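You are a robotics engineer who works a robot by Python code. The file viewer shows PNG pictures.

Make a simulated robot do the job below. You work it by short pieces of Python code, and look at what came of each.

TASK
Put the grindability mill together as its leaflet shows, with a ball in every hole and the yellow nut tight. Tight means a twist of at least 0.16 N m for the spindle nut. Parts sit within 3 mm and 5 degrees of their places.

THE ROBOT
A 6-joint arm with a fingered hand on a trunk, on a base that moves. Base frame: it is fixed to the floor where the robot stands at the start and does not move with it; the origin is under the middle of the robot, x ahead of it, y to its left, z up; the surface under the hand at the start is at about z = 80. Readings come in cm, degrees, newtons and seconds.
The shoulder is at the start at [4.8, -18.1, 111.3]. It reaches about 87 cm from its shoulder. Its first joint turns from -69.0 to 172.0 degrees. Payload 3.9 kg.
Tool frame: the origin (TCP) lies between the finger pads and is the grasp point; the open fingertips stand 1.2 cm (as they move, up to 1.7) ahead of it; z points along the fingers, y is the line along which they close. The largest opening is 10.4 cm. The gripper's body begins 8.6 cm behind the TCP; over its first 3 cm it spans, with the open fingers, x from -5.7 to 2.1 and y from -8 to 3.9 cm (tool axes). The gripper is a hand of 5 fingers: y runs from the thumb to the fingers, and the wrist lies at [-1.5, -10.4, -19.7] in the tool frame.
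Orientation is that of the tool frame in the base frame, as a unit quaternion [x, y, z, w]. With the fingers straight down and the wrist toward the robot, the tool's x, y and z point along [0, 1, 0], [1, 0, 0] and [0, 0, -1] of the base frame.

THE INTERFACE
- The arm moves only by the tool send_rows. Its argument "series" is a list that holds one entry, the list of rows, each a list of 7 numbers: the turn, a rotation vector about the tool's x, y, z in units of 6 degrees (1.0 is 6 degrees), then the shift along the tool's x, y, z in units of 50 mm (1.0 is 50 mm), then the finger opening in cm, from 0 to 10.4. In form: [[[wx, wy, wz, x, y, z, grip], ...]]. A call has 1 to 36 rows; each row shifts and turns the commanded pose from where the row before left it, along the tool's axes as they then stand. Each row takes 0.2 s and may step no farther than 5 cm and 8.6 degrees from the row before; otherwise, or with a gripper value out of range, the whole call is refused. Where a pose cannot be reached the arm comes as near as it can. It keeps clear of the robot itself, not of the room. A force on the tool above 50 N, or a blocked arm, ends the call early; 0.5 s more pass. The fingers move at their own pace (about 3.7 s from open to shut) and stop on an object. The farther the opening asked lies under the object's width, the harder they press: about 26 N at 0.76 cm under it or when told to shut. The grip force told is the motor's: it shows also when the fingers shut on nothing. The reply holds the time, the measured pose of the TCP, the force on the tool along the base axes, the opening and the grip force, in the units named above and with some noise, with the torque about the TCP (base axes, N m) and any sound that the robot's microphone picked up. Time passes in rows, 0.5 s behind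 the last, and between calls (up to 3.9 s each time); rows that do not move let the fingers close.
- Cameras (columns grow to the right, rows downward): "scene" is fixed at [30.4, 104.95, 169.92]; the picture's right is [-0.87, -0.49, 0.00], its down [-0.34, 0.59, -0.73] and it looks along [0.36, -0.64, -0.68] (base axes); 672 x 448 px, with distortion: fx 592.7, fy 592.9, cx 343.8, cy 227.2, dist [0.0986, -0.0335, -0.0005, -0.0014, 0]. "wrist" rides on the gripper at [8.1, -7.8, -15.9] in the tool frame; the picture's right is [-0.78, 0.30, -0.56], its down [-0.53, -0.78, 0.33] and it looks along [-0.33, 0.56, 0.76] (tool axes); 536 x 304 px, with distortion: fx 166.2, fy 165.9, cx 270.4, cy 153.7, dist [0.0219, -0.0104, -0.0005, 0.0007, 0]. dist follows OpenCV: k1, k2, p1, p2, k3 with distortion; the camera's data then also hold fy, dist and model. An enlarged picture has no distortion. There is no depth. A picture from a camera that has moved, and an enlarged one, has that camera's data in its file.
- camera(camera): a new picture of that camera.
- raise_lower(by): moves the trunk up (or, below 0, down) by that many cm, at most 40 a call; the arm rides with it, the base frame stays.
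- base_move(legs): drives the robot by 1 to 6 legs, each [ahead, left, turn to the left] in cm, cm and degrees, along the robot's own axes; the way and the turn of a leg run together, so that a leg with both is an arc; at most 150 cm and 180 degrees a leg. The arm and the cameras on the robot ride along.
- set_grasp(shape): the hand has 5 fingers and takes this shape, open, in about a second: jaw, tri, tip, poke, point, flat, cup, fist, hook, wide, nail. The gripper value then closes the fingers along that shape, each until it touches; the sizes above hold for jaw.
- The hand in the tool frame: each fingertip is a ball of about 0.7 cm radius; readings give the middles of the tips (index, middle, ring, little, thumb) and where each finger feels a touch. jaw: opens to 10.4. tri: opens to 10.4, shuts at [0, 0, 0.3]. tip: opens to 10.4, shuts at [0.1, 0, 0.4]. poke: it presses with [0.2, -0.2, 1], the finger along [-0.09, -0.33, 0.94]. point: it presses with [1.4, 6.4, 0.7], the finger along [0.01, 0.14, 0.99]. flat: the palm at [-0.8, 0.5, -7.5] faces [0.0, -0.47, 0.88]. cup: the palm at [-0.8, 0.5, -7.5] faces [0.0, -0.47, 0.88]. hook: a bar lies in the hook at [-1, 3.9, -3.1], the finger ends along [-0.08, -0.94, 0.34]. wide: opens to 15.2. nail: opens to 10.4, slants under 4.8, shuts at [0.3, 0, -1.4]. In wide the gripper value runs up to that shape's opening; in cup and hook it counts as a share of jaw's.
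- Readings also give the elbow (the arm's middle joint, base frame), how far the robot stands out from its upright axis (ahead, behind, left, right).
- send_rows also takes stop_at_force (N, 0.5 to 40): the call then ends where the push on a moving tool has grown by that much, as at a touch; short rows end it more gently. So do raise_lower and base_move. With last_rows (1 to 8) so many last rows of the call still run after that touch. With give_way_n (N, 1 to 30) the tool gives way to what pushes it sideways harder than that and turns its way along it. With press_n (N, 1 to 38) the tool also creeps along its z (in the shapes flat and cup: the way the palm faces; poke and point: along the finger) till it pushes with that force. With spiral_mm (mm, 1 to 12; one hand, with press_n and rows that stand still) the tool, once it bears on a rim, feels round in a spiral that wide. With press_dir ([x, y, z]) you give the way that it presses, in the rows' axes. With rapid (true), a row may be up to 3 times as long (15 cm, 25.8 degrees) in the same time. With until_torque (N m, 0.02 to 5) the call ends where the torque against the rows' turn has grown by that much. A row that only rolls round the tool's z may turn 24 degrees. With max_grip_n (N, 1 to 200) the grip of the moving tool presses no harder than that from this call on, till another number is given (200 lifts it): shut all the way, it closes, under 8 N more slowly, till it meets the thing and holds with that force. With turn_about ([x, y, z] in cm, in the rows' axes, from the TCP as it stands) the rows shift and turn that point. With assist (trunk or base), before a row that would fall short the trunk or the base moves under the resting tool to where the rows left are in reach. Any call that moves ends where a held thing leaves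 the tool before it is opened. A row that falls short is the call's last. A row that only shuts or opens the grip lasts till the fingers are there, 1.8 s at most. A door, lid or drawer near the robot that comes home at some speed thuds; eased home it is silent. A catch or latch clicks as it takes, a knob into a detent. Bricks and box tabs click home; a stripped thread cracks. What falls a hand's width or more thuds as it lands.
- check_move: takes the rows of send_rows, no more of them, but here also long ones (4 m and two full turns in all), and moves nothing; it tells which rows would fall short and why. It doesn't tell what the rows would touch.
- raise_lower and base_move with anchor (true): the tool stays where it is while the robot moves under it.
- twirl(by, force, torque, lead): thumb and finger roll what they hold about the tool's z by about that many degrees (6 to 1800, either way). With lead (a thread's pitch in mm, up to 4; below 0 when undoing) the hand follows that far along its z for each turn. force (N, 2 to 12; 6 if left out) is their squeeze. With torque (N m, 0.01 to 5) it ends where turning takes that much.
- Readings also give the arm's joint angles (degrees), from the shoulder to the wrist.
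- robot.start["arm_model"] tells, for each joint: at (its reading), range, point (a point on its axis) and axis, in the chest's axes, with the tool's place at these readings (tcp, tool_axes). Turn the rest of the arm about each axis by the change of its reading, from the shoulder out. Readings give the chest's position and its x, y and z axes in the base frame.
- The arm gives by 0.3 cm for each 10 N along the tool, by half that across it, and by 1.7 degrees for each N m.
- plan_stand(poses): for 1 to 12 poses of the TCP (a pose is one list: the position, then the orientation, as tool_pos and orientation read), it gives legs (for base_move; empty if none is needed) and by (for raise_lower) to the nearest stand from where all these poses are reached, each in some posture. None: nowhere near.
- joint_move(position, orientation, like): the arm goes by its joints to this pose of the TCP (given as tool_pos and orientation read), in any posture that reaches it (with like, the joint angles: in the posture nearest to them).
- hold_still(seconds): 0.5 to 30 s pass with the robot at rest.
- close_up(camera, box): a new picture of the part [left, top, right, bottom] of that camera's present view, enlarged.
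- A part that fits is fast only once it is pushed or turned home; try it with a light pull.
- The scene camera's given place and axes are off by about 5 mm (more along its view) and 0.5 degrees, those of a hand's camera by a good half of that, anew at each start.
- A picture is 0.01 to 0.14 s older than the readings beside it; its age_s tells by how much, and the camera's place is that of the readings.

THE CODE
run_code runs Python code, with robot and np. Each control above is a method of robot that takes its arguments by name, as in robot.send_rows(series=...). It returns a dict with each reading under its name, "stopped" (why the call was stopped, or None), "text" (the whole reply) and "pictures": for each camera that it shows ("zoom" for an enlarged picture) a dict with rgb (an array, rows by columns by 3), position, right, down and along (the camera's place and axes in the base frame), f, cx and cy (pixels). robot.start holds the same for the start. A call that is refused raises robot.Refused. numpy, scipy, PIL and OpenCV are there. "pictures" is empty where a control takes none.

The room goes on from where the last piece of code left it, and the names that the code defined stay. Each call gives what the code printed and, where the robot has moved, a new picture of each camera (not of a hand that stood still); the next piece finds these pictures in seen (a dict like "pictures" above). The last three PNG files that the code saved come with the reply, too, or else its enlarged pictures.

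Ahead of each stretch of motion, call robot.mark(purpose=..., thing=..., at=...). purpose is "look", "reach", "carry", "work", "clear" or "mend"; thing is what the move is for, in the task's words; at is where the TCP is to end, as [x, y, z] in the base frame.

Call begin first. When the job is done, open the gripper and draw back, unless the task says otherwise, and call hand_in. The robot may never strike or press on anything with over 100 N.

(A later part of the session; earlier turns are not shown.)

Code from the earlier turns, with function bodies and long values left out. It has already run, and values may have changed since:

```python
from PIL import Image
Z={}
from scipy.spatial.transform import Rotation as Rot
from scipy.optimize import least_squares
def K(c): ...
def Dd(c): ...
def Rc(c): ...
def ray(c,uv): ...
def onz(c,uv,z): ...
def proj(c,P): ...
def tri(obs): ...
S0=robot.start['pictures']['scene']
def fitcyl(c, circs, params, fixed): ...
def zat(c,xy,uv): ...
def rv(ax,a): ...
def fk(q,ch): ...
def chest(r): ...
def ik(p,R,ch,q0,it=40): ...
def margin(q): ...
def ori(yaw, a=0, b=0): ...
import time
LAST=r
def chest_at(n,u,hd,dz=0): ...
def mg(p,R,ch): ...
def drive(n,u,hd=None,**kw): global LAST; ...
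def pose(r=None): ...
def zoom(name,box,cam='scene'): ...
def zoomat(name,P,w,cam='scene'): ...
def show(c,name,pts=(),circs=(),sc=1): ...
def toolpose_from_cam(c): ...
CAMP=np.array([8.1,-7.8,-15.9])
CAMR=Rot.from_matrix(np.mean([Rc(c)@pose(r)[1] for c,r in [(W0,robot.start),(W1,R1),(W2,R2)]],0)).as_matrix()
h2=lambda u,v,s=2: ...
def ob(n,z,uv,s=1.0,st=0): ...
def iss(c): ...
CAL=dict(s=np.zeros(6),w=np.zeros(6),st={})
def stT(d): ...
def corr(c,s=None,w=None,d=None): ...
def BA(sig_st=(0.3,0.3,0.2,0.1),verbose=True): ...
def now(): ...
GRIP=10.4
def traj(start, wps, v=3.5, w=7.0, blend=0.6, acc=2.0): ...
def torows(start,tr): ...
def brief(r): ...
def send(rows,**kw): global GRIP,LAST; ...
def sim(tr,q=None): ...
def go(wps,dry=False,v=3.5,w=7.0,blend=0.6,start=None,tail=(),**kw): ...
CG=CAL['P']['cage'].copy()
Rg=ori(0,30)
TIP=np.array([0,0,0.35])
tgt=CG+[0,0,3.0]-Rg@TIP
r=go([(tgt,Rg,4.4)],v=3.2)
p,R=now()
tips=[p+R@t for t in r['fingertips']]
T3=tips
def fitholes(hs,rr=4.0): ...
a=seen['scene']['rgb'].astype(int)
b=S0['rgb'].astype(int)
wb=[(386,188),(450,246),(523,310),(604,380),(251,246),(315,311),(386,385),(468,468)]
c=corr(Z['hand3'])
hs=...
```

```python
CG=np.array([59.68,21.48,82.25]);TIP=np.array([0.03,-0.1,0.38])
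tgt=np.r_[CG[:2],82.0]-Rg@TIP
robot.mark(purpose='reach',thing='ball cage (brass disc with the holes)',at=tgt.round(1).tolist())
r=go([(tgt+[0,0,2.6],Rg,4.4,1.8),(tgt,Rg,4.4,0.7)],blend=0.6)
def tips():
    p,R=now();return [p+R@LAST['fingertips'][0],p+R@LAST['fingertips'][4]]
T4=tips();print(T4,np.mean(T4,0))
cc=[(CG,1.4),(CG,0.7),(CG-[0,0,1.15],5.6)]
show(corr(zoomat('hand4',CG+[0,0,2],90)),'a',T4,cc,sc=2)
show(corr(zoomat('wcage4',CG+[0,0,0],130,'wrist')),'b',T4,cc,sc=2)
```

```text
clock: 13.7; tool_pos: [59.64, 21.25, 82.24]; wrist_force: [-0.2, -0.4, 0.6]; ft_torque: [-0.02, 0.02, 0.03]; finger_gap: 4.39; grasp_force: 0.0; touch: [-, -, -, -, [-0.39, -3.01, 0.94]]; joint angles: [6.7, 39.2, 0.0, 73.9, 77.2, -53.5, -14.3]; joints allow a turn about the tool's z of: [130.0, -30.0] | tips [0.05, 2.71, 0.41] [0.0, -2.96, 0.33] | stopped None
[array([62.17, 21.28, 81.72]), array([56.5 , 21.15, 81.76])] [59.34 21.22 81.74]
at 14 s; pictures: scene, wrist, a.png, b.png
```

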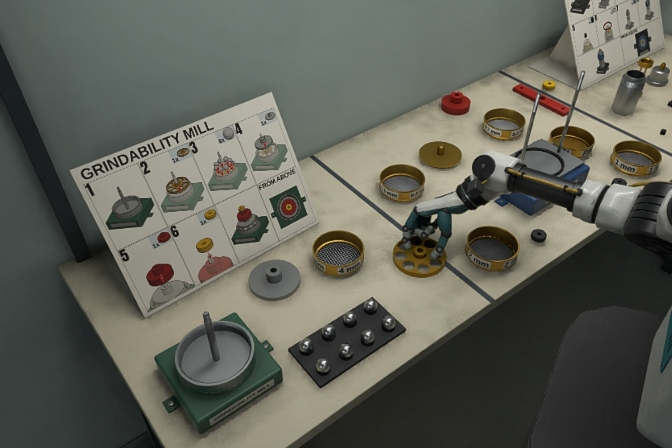

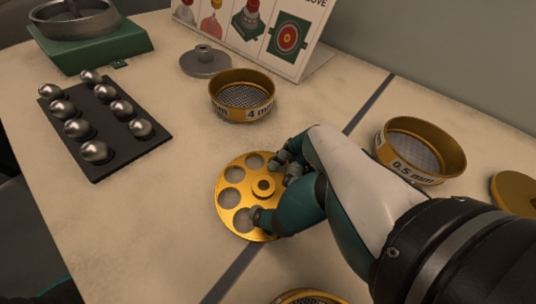

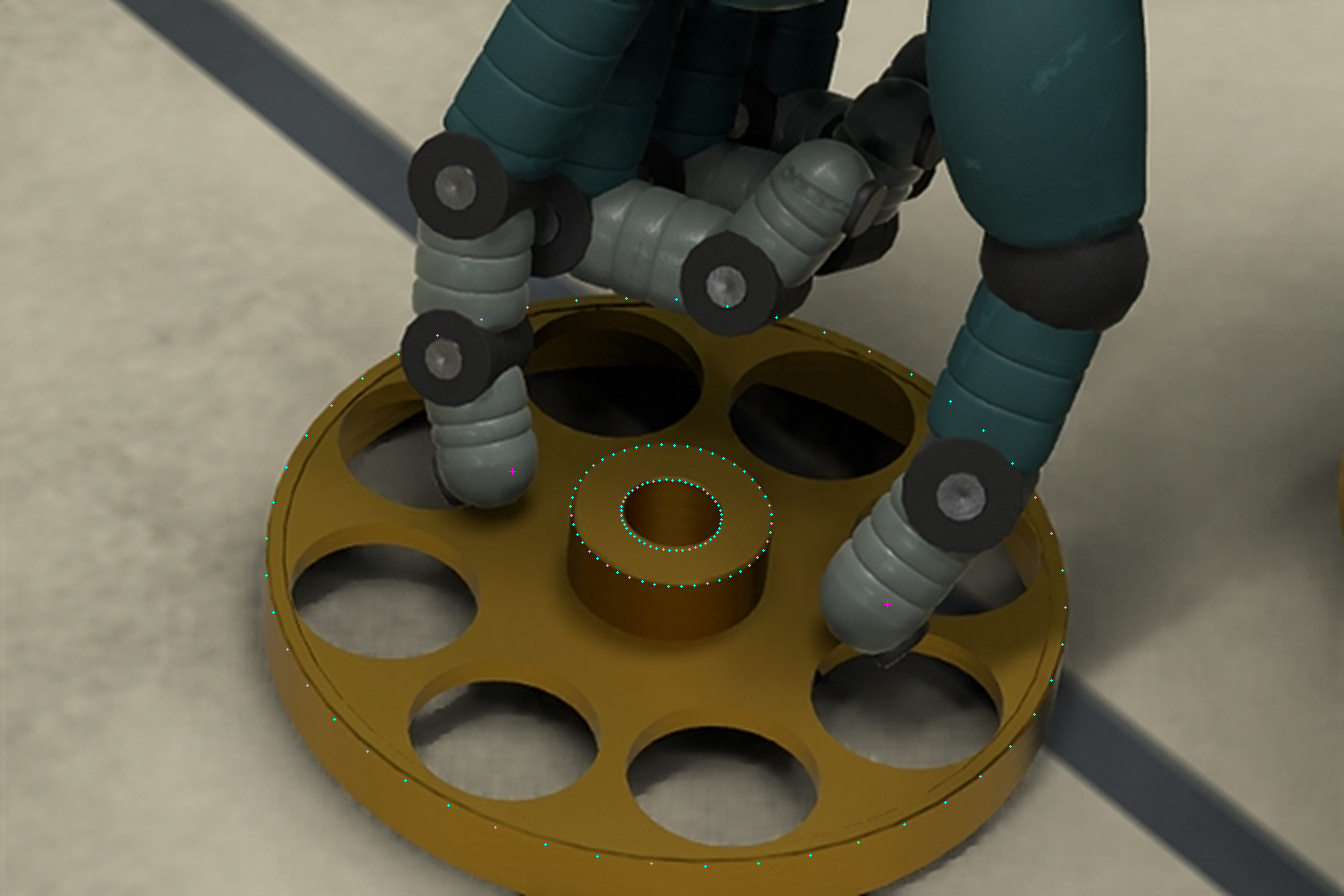

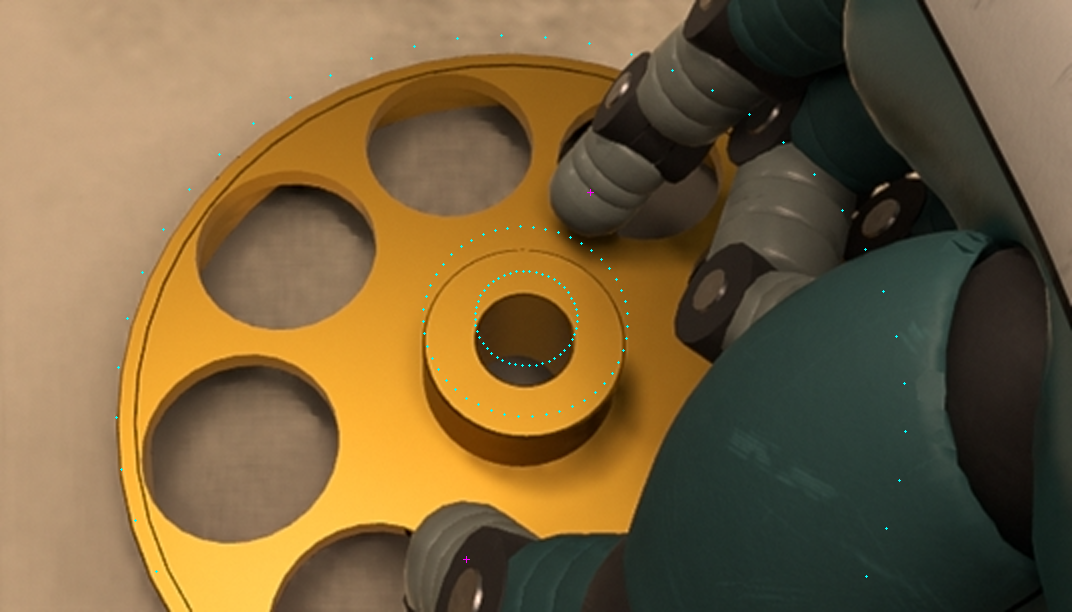

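```python
def intool(c):
    # wrist picture with its camera expressed in the tool frame (calibrated)
    o=dict(c);o.update(position=CAMP.copy(),right=CAMR[0],down=CAMR[1],along=CAMR[2]);return corr(o)
def atpose(c,p,R):
    o=intool(c);o.update(position=p+R@o['position'],right=R@o['right'],down=R@o['down'],along=R@o['along']);return o
def cmdpose():
    t=robot.check_move(series=[[[0,0,0,0,0,0,GRIP]]])['text'];F=np.array(eval(t[t.index('[['):t.index(']]')+2]))
    R=now()[1];return (F-np.array(LAST['fingertips'])@R.T).mean(0),R
print(cmdpose()[0],now()[0],LAST['tool_pos'],tgt)
c=atpose(Z['wcage4'],np.zeros(3),Rg);ft=np.array(LAST['fingertips'])@Rg.T
print(ft[0],ft[4],onz(c,h2(524.5,340),ft[4][2]+0.45),onz(c,h2(593,192),ft[0][2]),onz(c,h2(463,560),ft[4][2]))
hs=onz(c,np.array([h2(449,146),h2(286,250),h2(241,449)]),ft[4][2]-0.7);print(fitholes(hs))
c=corr(Z['hand4']);print(onz(c,h2(487,455),81.8),onz(c,h2(873,600),81.8))
```

```text
[59.58 21.11 82.24] [59.46 21.01 82.05] [59.64, 21.25, 82.24] [59.78 21.26 82.31]
[ 2.71  0.25 -0.33] [-2.96  0.16 -0.29] [-0.09  0.38  0.16] [ 2.72  0.21 -0.33] [-2.98  0.2  -0.29]
(array([-0.12,  0.32, 35.12]), np.float64(0.04789305375442465))
[62.59 21.24 81.8 ] [56.69 21.2  81.8 ]
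at 14 s; pictures: scene, wrist
```

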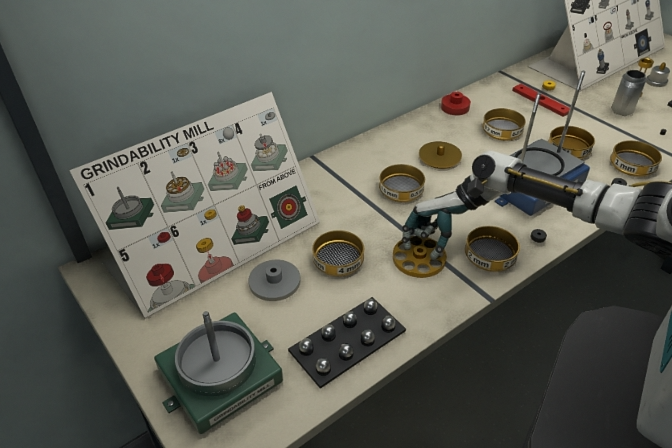

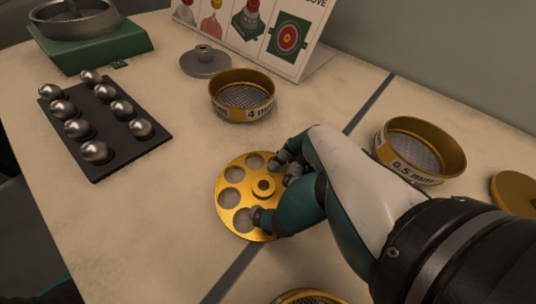

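```python
def rel(d,g,n=1,R=None):
    R=pose()[1] if R is None else R
    return [[0.,0.,0.]+[float(x) for x in R.T@np.array(d,float)/5/n]+[float(g)] for _ in range(n)]
r=send(rel([0,0.14,0.12],1.8)+rel([0,0,0],1.8,5),max_grip_n=14)
z=zoomat('wcage5',CG,130,'wrist');c=atpose(z,np.zeros(3),Rg);ft=np.array(LAST['fingertips'])@Rg.T;m=(ft[0]+ft[4])/2
show(c,'a',[ft[0],ft[4]],[(m+[0,0,.35],1.4),(m+[0,0,.35],.7),(m-[0,0,.8],5.6)],sc=2)
if 2.4<r['finger_gap']<3.0 and r['grasp_force']>6:
    robot.mark(purpose='carry',thing='ball cage (brass disc with the holes)',at=[78.3,64.4,87.0])
    p,R=cmdpose()
    r=go([(p+[0,0,2],Rg,1.8,1.0),(p+[0,0,7],Rg,1.8,2.5),(p+[3,6,18],ori(-5,30),1.8,3)],start=(p,R))
    p,R=cmdpose();ft=p+np.array(LAST['fingertips'])@R.T;m=(ft[0]+ft[4])/2;cc=[(m+[0,0,.35],1.4),(m+[0,0,.35],.7),(m-[0,0,.8],5.6)]
    show(atpose(zoomat('wcage6',m,170,'wrist'),p,R),'b',[ft[0],ft[4]],cc,sc=2)
    show(corr(zoomat('hand6',m,120)),'c',[ft[0],ft[4]],cc,sc=2)
```

```text
clock: 15.3; tool_pos: [59.7, 21.3, 82.25]; wrist_force: [1.6, -0.3, 1.4]; mean force: [0.26, 0.24, 2.11]; ft_torque: [0.01, -0.04, -0.08]; finger_gap: 3.43; grasp_force: 9.5; touch: [[-0.4, 2.56, 1.1], -, -, -, [-0.18, -2.61, 1.1]]; joint angles: [6.5, 39.2, 0.0, 74.3, 77.0, -53.2, -14.0]; joints allow a turn about the tool's z of: [130.0, -30.0] | tips [0.1, 2.36, 0.4] [0.24, -2.5, 0.22] | stopped None
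at 15 s; pictures: scene, wrist, a.png
```

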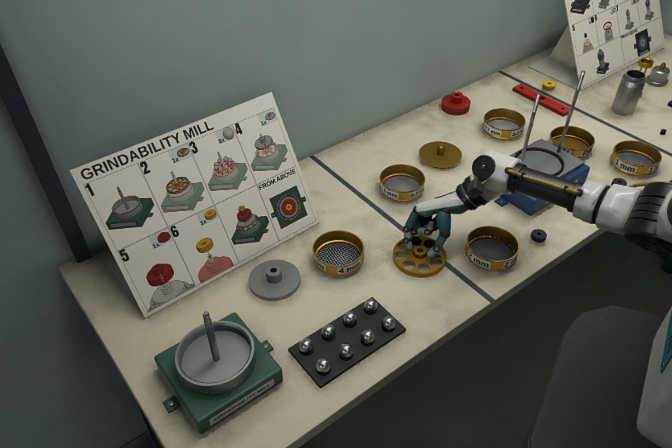

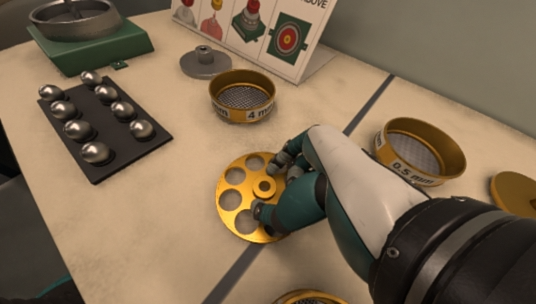

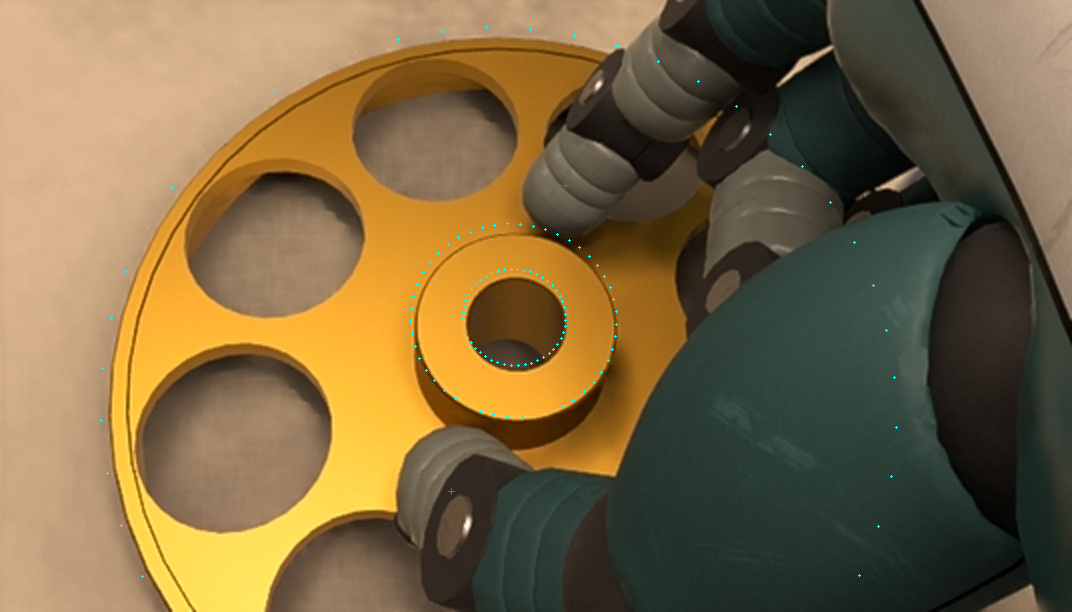

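```python
robot.mark(purpose='mend',thing='ball cage (brass disc with the holes)',at=[59.7,21.3,82.5])
r=send(rel([0,0,0.2],3.7,2)+rel([0,0,0],1.8,3),max_grip_n=14)
p,R=cmdpose();ft=p+np.array(LAST['fingertips'])@R.T;m=(ft[0]+ft[4])/2;cc=[(m+[0,0,.2],1.4),(m+[0,0,.2],.7),(m-[0,0,.95],5.6)]
print(p,ft[0],ft[4])
show(atpose(zoomat('wcage6',m,130,'wrist'),p,R),'b',[ft[0],ft[4]],cc,sc=2)
show(corr(zoomat('hand6',m,80)),'c',[ft[0],ft[4]],[(CG,1.4)],sc=2)
```

```text
clock: 17.3; tool_pos: [59.68, 21.24, 82.65]; wrist_force: [-0.1, -0.3, 0.2]; mean force: [0.15, -0.32, -0.12]; ft_torque: [-0.01, 0.03, 0.01]; finger_gap: 2.52; grasp_force: 13.8; touch: [[0.04, 1.36, 0.27], -, -, -, [-0.01, -1.39, 0.34]]; joint angles: [6.3, 39.5, 0.0, 74.9, 76.9, -53.4, -13.5]; joints allow a turn about the tool's z of: [130.0, -30.0] | tips [0.09, 1.73, 0.41] [-0.09, -1.92, 0.18] | stopped None
[59.6  21.24 82.58] [61.33 21.53 82.28] [57.68 21.24 82.38]
at 17 s; pictures: scene, wrist, b.png, c.png
```

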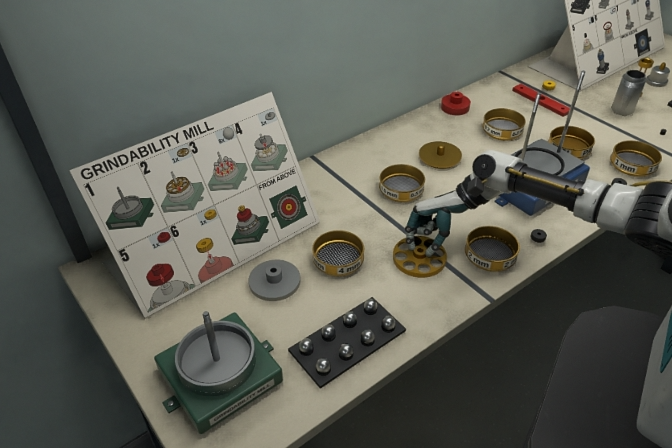

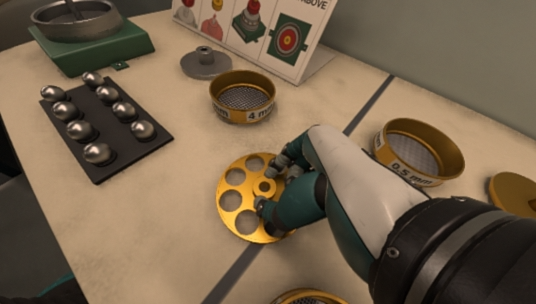

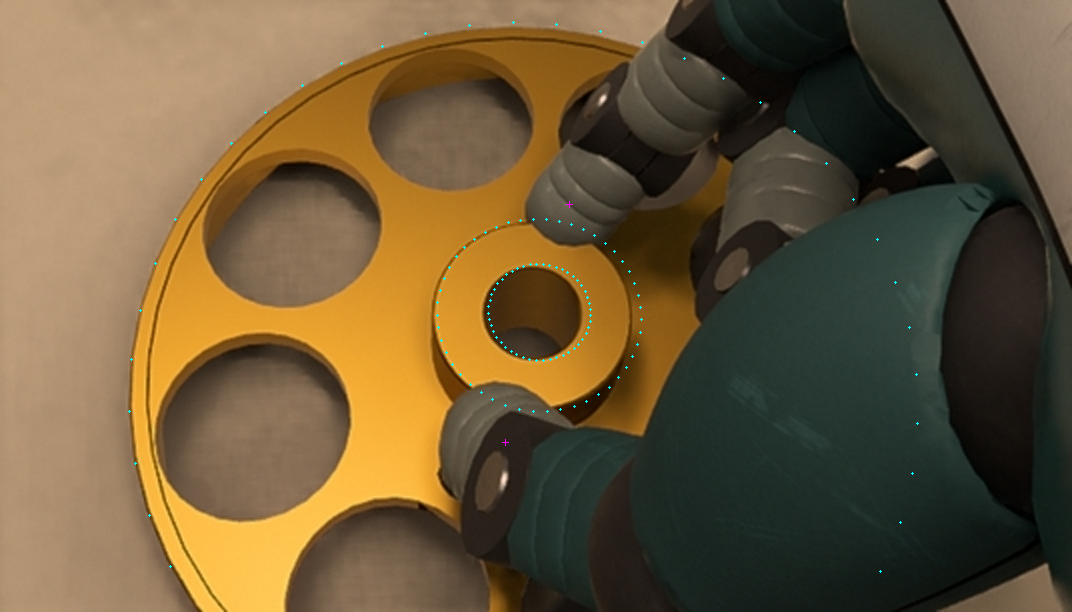

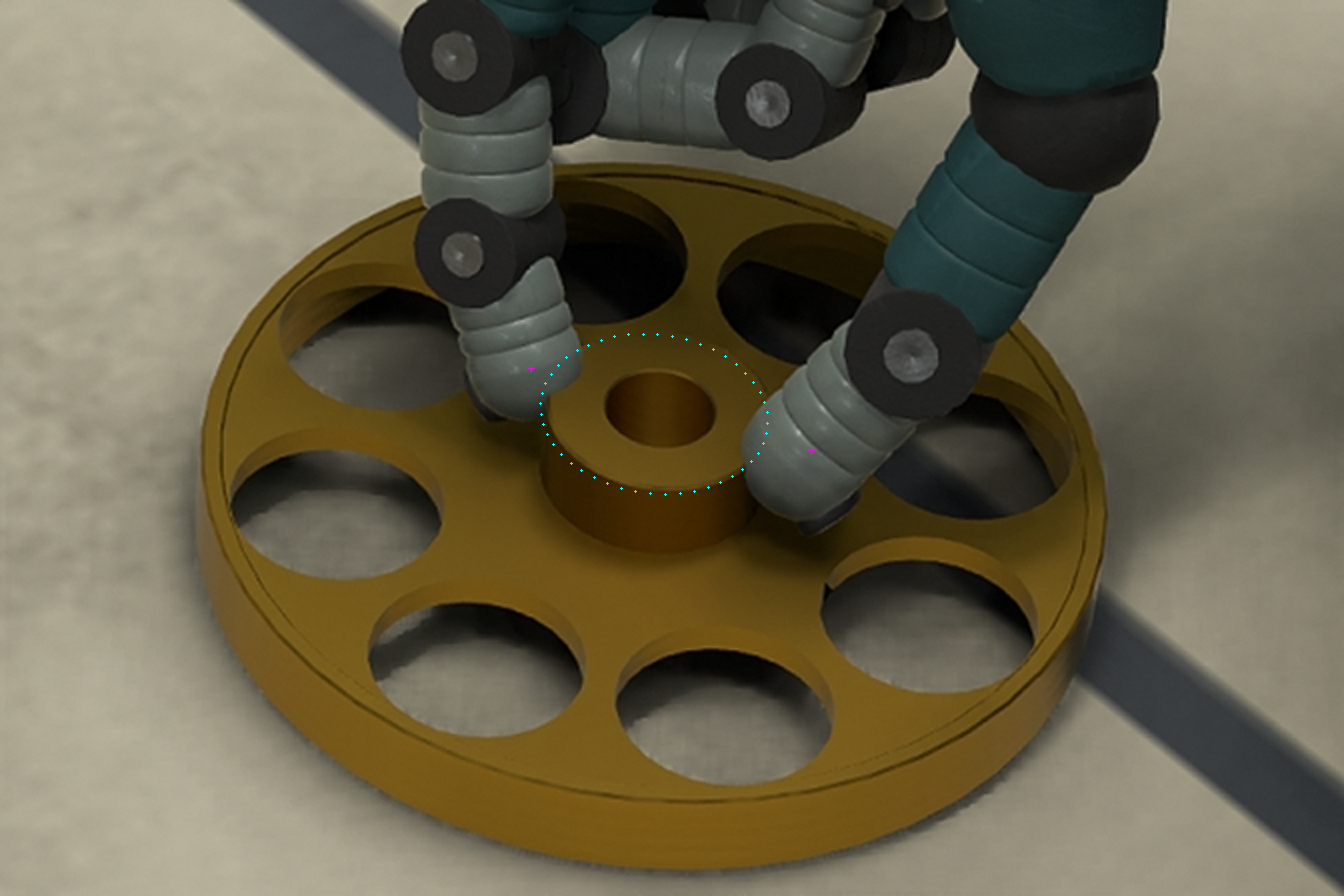

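```python
robot.mark(purpose='carry',thing='ball cage (brass disc with the holes)',at=[78.3,64.4,87.2])
p,R=cmdpose()
r=go([(p+[0,0,1.2],Rg,1.8,0.7),(p+[0,0,3.5],Rg,1.8,1.3)],start=(p,R))
p,R=cmdpose();ft=p+np.array(LAST['fingertips'])@R.T;m=(ft[0]+ft[4])/2;cc=[(m+[0,0,.2],1.4),(m+[0,0,.2],.7),(m-[0,0,.95],5.6)]
show(atpose(zoomat('wcage7',m,130,'wrist'),p,R),'b',[ft[0],ft[4]],cc,sc=2)
show(corr(zoomat('hand7',m,80)),'c',[ft[0],ft[4]],cc,sc=2)
```

```text
clock: 18.9; tool_pos: [59.69, 21.44, 86.05]; wrist_force: [-0.5, 0.5, -2.6]; ft_torque: [0.01, 0.0, 0.0]; finger_gap: 2.47; grasp_force: 14.0; touch: [[0.0, 1.3, 0.23], -, -, -, [0.06, -1.37, 0.37]]; joint angles: [3.5, 43.2, 0.0, 82.7, 76.3, -53.5, -5.6]; joints allow a turn about the tool's z of: [140.0, -40.0] | tips [-0.02, 1.74, 0.33] [-0.09, -1.92, 0.18] | stopped None
at 19 s; pictures: scene, wrist, b.png, c.png
```

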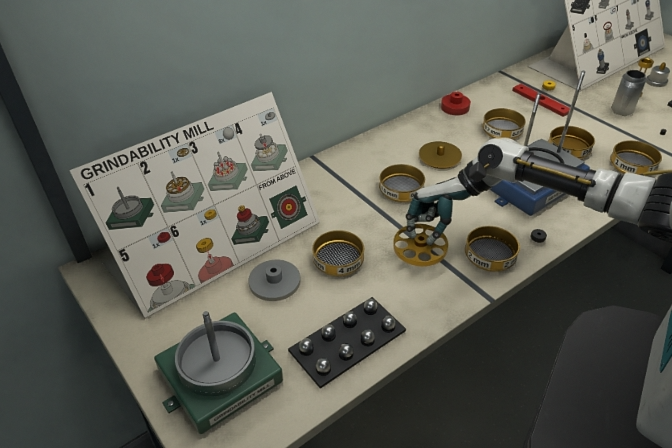

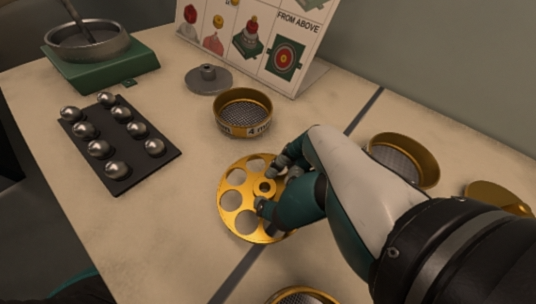

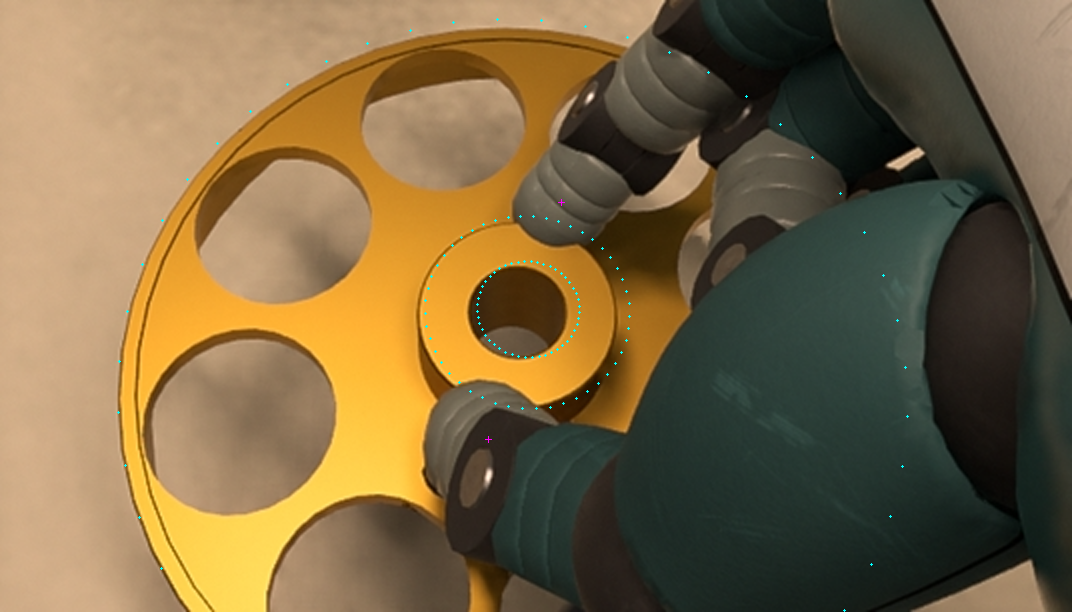

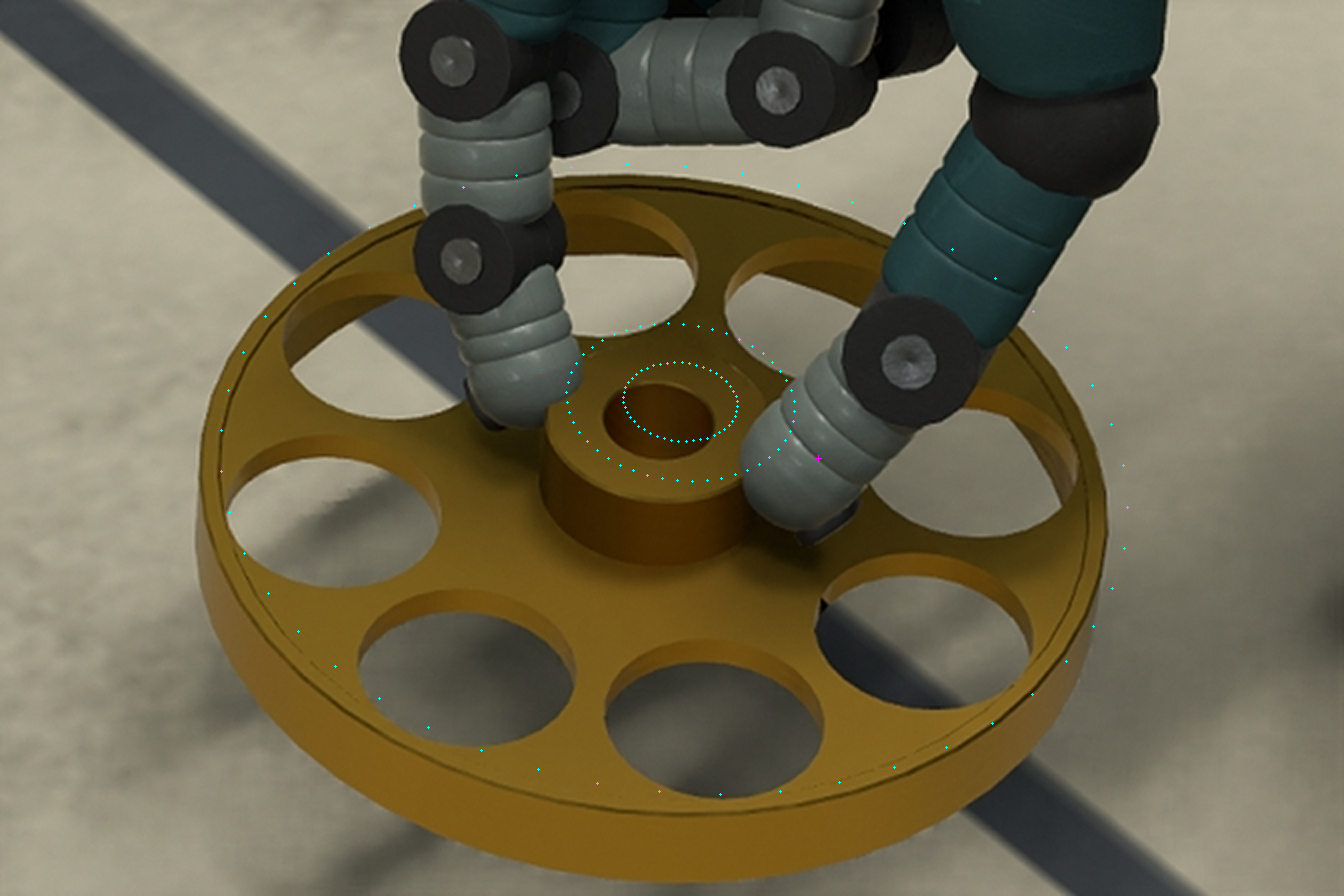

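```python
C=np.array([78.29,64.55]);ZF=84.68
def seg(a,b,r,n=4): return [np.r_[np.array(a)+(np.array(b)-np.array(a))*t,r] for t in np.linspace(0,1,n)]
def handpts(g):
    h=g/2+0.62
    S=seg((0,h-.1,.4),(.2,h+.85,-1),.76)+seg((.2,h+.85,-1),(.5,3.7,-3.3),.85)+seg((.5,3.7,-3.3),(.9,2.3,-7.6),.95,6)
    S+=seg((0,-h-.1,.3),(0,-h-1.5,-1.6),.8)+seg((0,-h-1.5,-1.6),(0,-4.5,-4.8),1.0)+seg((0,-4.5,-4.8),(0,-3.6,-9),1.5)
    S+=seg((-1,3.1,-3.2),(-.9,.3,-3.2),.85)+seg((-.9,.3,-3.2),(-.86,-.4,-4.7),.8)+seg((-1,3.1,-3.2),(-1,2.4,-7.5),.9)
    S+=seg((-2.7,2.5,-3.8),(-2.6,0,-3.9),.85)+seg((-2.6,0,-3.9),(-2.5,-.8,-5.5),.8)+seg((-2.7,2.5,-3.8),(-2.9,2.2,-7.8),.9)
    S+=seg((-4.3,2.3,-4.4),(-4,0,-4.5),.85)+seg((-4,0,-4.5),(-3.6,-.9,-6.1),.8)+seg((-4.3,2.3,-4.4),(-4.8,2,-8.2),.95)
    for x in np.linspace(-4.8,1.3,7):S+=seg((x,1.2,-8.2),(x,-6,-12.2),1.0,8)
    return np.array(S)
HP=np.r_[handpts(2.3),handpts(3.3)[:4],handpts(3.3)[14:18]];TIP=np.array([0,-0.08,0.3])
def clear_sp(P,R):
    Q=(HP[:,:3]-TIP)@R.T+P;d=np.hypot(Q[:,0]-C[0],Q[:,1]-C[1]);dz=np.maximum(Q[:,2]-96.3,0)
    return (np.hypot(d,dz)-0.6-HP[:,3]).min()
def relz(xy,R,others):
    Q=(HP[:,:3]-TIP)@R.T+np.r_[xy,0];r=HP[:,3];d=np.hypot(Q[:,0]-C[0],Q[:,1]-C[1])
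    z=(ZF+1.22+r-Q[:,2]).max()
    for dd,zt,rr in [(np.maximum(d-1.4,0),ZF+2.37,r),(np.maximum(np.abs(d-6.2)-.3,0),ZF+2.0,r)]+[(np.hypot(*(Q[:,:2]-o).T),ZF+1.27,r+1.27) for o in others]:
        k=dd<rr
        if k.any():z=max(z,(zt+np.sqrt((rr**2-dd**2)[k])-Q[k,2]).max())
    return z
def hole(th): return C+4.0*np.array([np.cos(np.radians(th)),np.sin(np.radians(th))])
def best_for(th,ch,nbrs=(-45,45),top=1):
    xy=hole(th);out=[];rad=np.r_[(xy-C)/4,0]
    cand=[]
    for y in range(-80,81,10):
        for a in (-35,-25,0,10,20,30):
            for b in (0,10):
                R=ori(y,a,b);z=relz(xy,R,[hole(th+d) for d in nbrs]);cl=clear_sp(np.r_[xy,z],R)
                if cl>0.8 and z<87.95:cand.append((abs(y)/60+abs(a-5)/50+b/20+(z-86.7)*1.0-min(cl,1.5)*0.5,y,a,b,z,cl))
    for s,y,a,b,z,cl in sorted(cand):
        R=ori(y,a,b);m=min(mg(np.r_[xy,z],R,ch),mg(np.r_[xy,92]+2*rad,R,ch))
        if m>9:
            out.append((y,a,b,round(z,2),round(cl,1),round(m)))
            if len(out)>=top:break
    return [tuple(float(v) for v in o) for o in out]
t0=time.time()
for n,u,hd in [(-10,88,1),(-10,91,1)]:
    ch=chest_at(n,u,hd);print(n,u,hd)
    for th0 in (0,22.5):
        for k in range(8):print(th0+45*k,best_for(th0+45*k,ch))
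print(time.time()-t0)
```

```text
-10 88 1
0 [(40.0, 10.0, 0.0, 87.54, 1.3, 33.0)]
45 [(-10.0, 0.0, 10.0, 87.85, 1.2, 15.0)]
90 [(40.0, -25.0, 0.0, 87.69, 1.6, 10.0)]
135 [(40.0, -25.0, 0.0, 87.74, 0.9, 11.0)]
180 [(-40.0, 10.0, 0.0, 87.48, 1.2, 12.0)]
225 [(0.0, 10.0, 0.0, 87.59, 1.4, 32.0)]
270 [(0.0, 10.0, 0.0, 87.62, 2.7, 33.0)]
315 [(0.0, 10.0, 0.0, 87.57, 1.5, 30.0)]
22.5 [(60.0, 10.0, 0.0, 87.54, 1.2, 27.0)]
67.5 [(10.0, 0.0, 10.0, 87.82, 1.1, 15.0)]
112.5 [(40.0, -25.0, 0.0, 87.86, 1.1, 9.0)]
157.5 [(-50.0, 30.0, 0.0, 87.48, 0.8, 10.0)]
202.5 [(-20.0, 10.0, 0.0, 87.51, 1.3, 23.0)]
247.5 [(0.0, 10.0, 0.0, 87.91, 2.3, 33.0)]
292.5 [(0.0, 10.0, 0.0, 87.87, 2.3, 32.0)]
337.5 [(20.0, 10.0, 0.0, 87.54, 1.4, 33.0)]
-10 91 1
0 [(40.0, 10.0, 0.0, 87.54, 1.3, 32.0)]
45 [(10.0, -25.0, 0.0, 87.53, 1.1, 10.0)]
90 [(40.0, -25.0, 0.0, 87.69, 1.6, 14.0)]
135 [(40.0, -35.0, 0.0, 87.74, 1.9, 11.0)]
180 [(-40.0, 10.0, 0.0, 87.48, 1.2, 17.0)]
225 [(0.0, 10.0, 0.0, 87.59, 1.4, 37.0)]
270 [(0.0, 10.0, 0.0, 87.62, 2.7, 38.0)]
315 [(0.0, 10.0, 0.0, 87.57, 1.5, 35.0)]
22.5 [(-20.0, -25.0, 0.0, 87.53, 1.4, 10.0)]
67.5 [(20.0, -25.0, 0.0, 87.64, 1.6, 9.0)]
112.5 [(30.0, -25.0, 0.0, 87.74, 1.0, 10.0)]
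157.5 [(-60.0, 20.0, 0.0, 87.48, 1.2, 9.0)]
202.5 [(-20.0, 10.0, 0.0, 87.51, 1.3, 28.0)]
247.5 [(0.0, 10.0, 0.0, 87.91, 2.3, 38.0)]
292.5 [(0.0, 10.0, 0.0, 87.87, 2.3, 37.0)]
337.5 [(20.0, 10.0, 0.0, 87.54, 1.4, 37.0)]
1.942542314529419
at 19 s; pictures: none, as the robot has not moved
```

```python
robot.mark(purpose='carry',thing='ball cage (brass disc with the holes)',at=[78.4,64.4,87.3])
p,R=cmdpose();Rp=ori(9,30)
r=go([(p+[1,2,6],ori(2,30),1.8),(np.array([66.6,38.3,101.6]),Rp,1.8)],v=2.6,start=(p,R),blend=0.8)
if r['grasp_force']>8 and r['finger_gap']>2.2:
    r=drive(-10,90);brief(r);print(r['robot x, y, heading'],r['chest position'])
    p,R=cmdpose();print(p,now()[0])
    ft=p+np.array(LAST['fingertips'])@R.T;m=(ft[0]+ft[4])/2;cc=[(m+[0,0,.1],1.4),(m+[0,0,.1],.7),(m-[0,0,1.05],5.6),(np.r_[C,86.68],6.5)]
    show(corr(zoomat('wcage8',m-[0,0,3],200,'wrist')),'b',[ft[0],ft[4]],cc,sc=2)
    show(corr(zoomat('hand8',m-[0,0,3],150)),'c',[ft[0],ft[4]],cc,sc=2)
```

```text
clock: 22.4; tool_pos: [66.41, 38.08, 101.71]; wrist_force: [-0.3, -1.1, -2.6]; ft_torque: [0.01, -0.01, 0.04]; finger_gap: 2.47; grasp_force: 14.0; touch: [[-0.03, 1.36, 0.31], -, -, -, [0.06, -1.43, 0.36]]; joint angles: [21.3, 24.1, 0.0, 103.3, 51.7, -83.4, 14.6]; joints allow a turn about the tool's z of: [70.0, -90.0] | tips [-0.02, 1.74, 0.33] [-0.09, -1.92, 0.18] | stopped None
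clock: 24.9; tool_pos: [78.42, 63.94, 101.68]; wrist_force: [1.0, 0.1, -3.2]; ft_torque: [0.0, -0.01, 0.0]; finger_gap: 2.47; grasp_force: 13.9; touch: [[-0.01, 1.23, 0.3], -, -, -, [0.05, -1.39, 0.29]]; joint angles: [21.4, 24.1, 0.0, 103.2, 51.8, -83.3, 14.6] | tips [-0.02, 1.74, 0.33] [-0.09, -1.92, 0.18] | stopped None
[25.95, 86.57, 0.5] [22.67, 86.18, 132.94]
[ 78.25  63.76 101.71] [ 78.29  63.85 101.56]
at 25 s; pictures: scene, wrist, b.png, c.png
```

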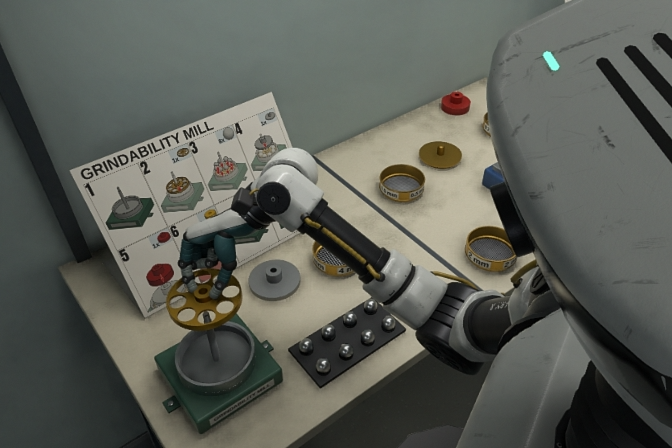

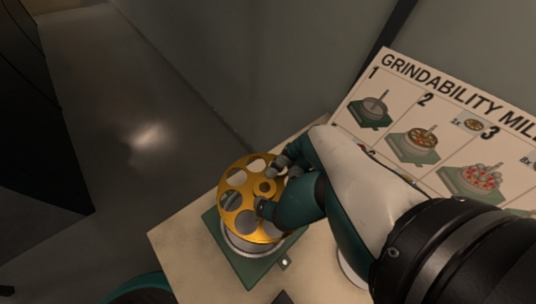

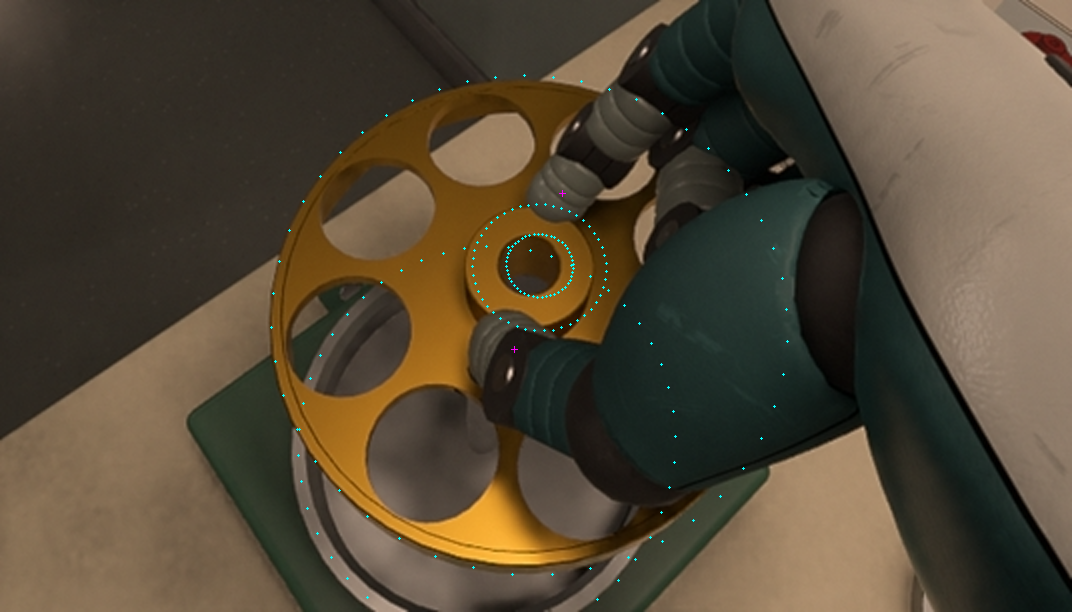

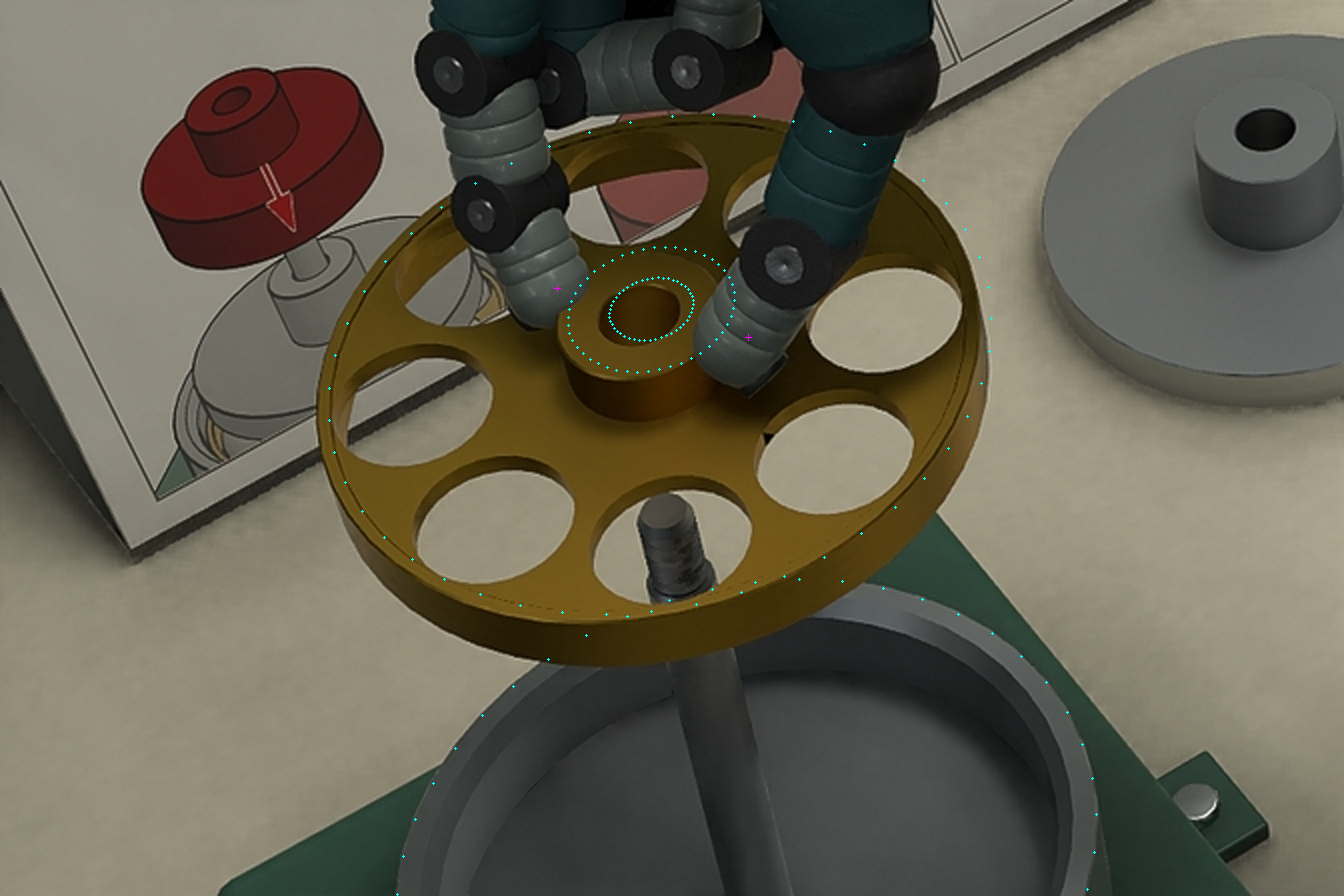

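```python
pm=(cmdpose()[0]+now()[0]+pose()[0])/3;R=now()[1];print(pm,np.degrees(Rot.from_matrix(R@Rp.T).as_rotvec()))
cw=atpose(Z['wcage8'],np.zeros(3),R);ft=np.array(LAST['fingertips'])@R.T;m=(ft[0]+ft[4])/2
ht=onz(cw,h2(529,266),m[2]+0.05);print('hub rel',ht,m,'hub by readings',pm+ht)
cs=corr(Z['hand8'])
for dz in (-.15,0,.15):print('hub by scene',onz(cs,h2(639,315),pm[2]+ht[2]+dz))
hs=onz(cs,np.array([h2(*u) for u in [(414,405),(493,520),(673,539),(835,451),(884,312)]]),pm[2]+ht[2]-1.13);print(fitholes(hs))
print('top',zat(cs,C,h2(662,510)),zat(corr(Z['mill2']),C,(292,38)),zat(corr(Z['mill2']),C,(301,73)))
z=zoomat('wmill8',np.r_[C,84],110,'wrist')
show(atpose(z,pm,R),'a',[CAL['P']['screw'],np.r_[C,ZF]],[(np.r_[C,86.68],6.5),(np.r_[C,ZF],0.6)],sc=2)
z=zoomat('wscrew8',CAL['P']['screw'],90,'wrist')
show(atpose(z,pm,R),'b',[CAL['P']['screw']],[(np.r_[C,86.68],6.5)],sc=2)
```

```text
[ 78.32  63.85 101.65] [-0.02  0.1  -0.23]
hub rel [-0.18  0.19 -0.2 ] [-0.1   0.07 -0.25] hub by readings [ 78.14  64.04 101.45]
hub by scene [ 78.42  63.88 101.3 ]
hub by scene [ 78.32  63.97 101.45]
hub by scene [ 78.21  64.06 101.6 ]
(array([78.29, 63.99, 44.57]), np.float64(0.034842458427974954))
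top (96.86, array([-0.11,  0.03])) (96.78, array([-1.3 ,  0.33])) (94.83, array([-1.43,  0.36]))
at 25 s; pictures: scene, wrist, a.png, b.png
```

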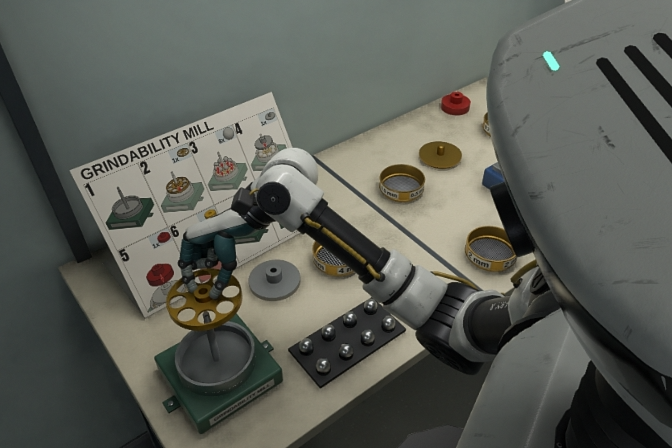

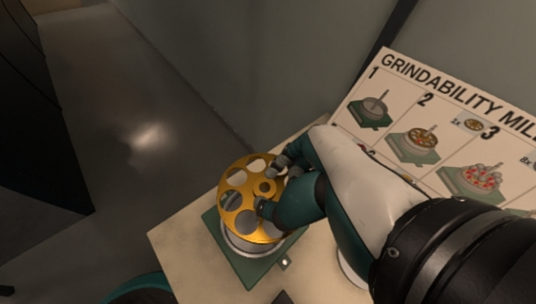

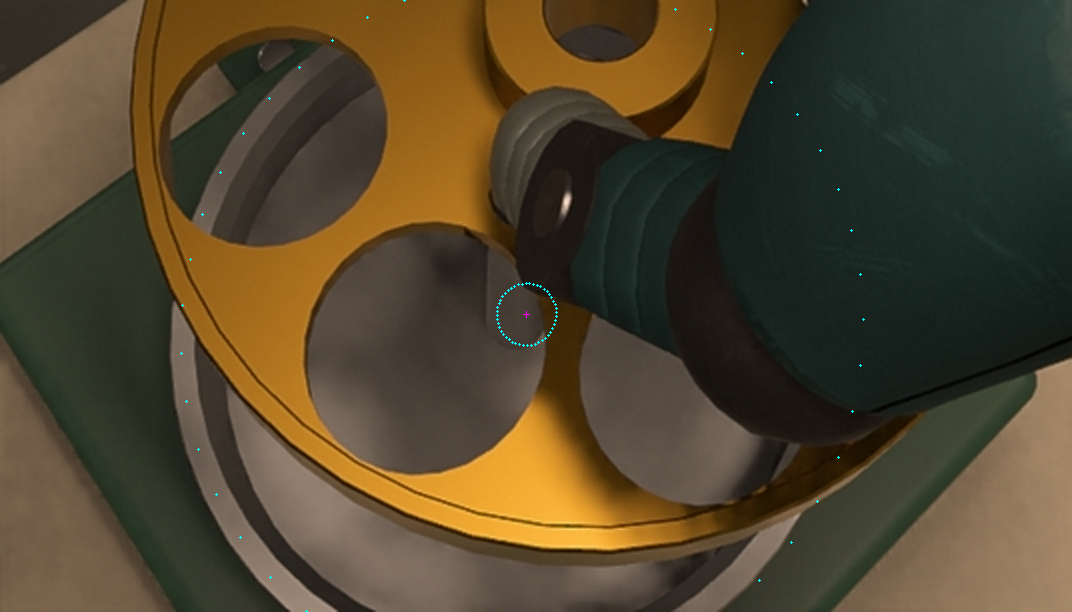

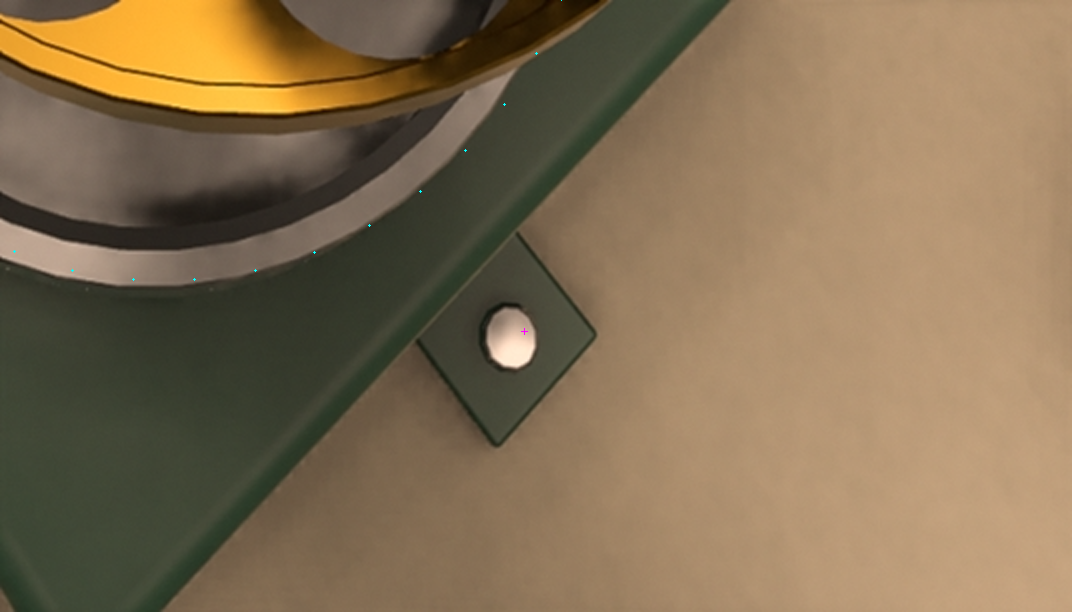

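```python
f_=onz(atpose(Z['wmill8'],pm,R),h2(517.5,317.5),ZF);s_=onz(atpose(Z['wscrew8'],pm,R),h2(511,338),CAL['P']['screw'][2])
print(f_,f_[:2]-C,s_-CAL['P']['screw'])
print('wrist: move by',f_[:2]-(pm+ht)[:2]);print('scene: move by',C-[78.31,63.98])
```

```text
[78.15 64.67 84.68] [-0.14  0.12] [-0.19  0.16  0.  ]
wrist: move by [0.01 0.64]
scene: move by [-0.02  0.57]
at 25 s; pictures: none, as the robot has not moved
```

```python
robot.mark(purpose='carry',thing='ball cage (brass disc with the holes)',at=[78.3,64.45,87.2])
rows=rel([0,0.6,-1.0],1.8,3)+rel([0,0,-3.6],1.8,9)+rel([0,0,-9.0],1.8,18)+rel([0,0,-1.1],1.8,5)
r=send(rows,stop_at_force=3.5)
pm=(cmdpose()[0]+now()[0]+pose()[0])/3;R=now()[1];print(pm,cmdpose()[0])
show(atpose(zoomat('wcage9',pm+[0,0,3],200,'wrist'),pm,R),'b',[],[(np.r_[C,86.68],6.5)],sc=2)
show(corr(zoomat('hand9',pm+[0,0,3],150)),'c',[],[(np.r_[C,ZF+2.37],1.4)],sc=2)
```

```text
clock: 29.1; tool_pos: [78.27, 64.62, 94.69]; wrist_force: [-1.4, 1.9, -3.3]; ft_torque: [0.0, -0.01, -0.01]; finger_gap: 2.46; grasp_force: 14.0; touch: [[-0.01, 1.27, 0.27], -, -, -, [-0.02, -1.42, 0.28]]; joint angles: [17.8, 20.0, 0.0, 96.1, 48.9, -76.2, 6.9]; joints allow a turn about the tool's z of: [100.0, -80.0]; stopped in row 19: the force on the tool changed by as much as was asked; the commanded pose now lies on the row's line, as far along as the tool got | tips [-0.02, 1.74, 0.33] [-0.02, -1.92, 0.2] | stopped stopped in row 19: the force on the tool changed by as much as was asked; the commanded pose now lies on the row's line, as far along as the tool got
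[78.25 64.45 94.62] [78.26 64.35 94.7 ]
at 29 s; pictures: scene, wrist, b.png, c.png
```

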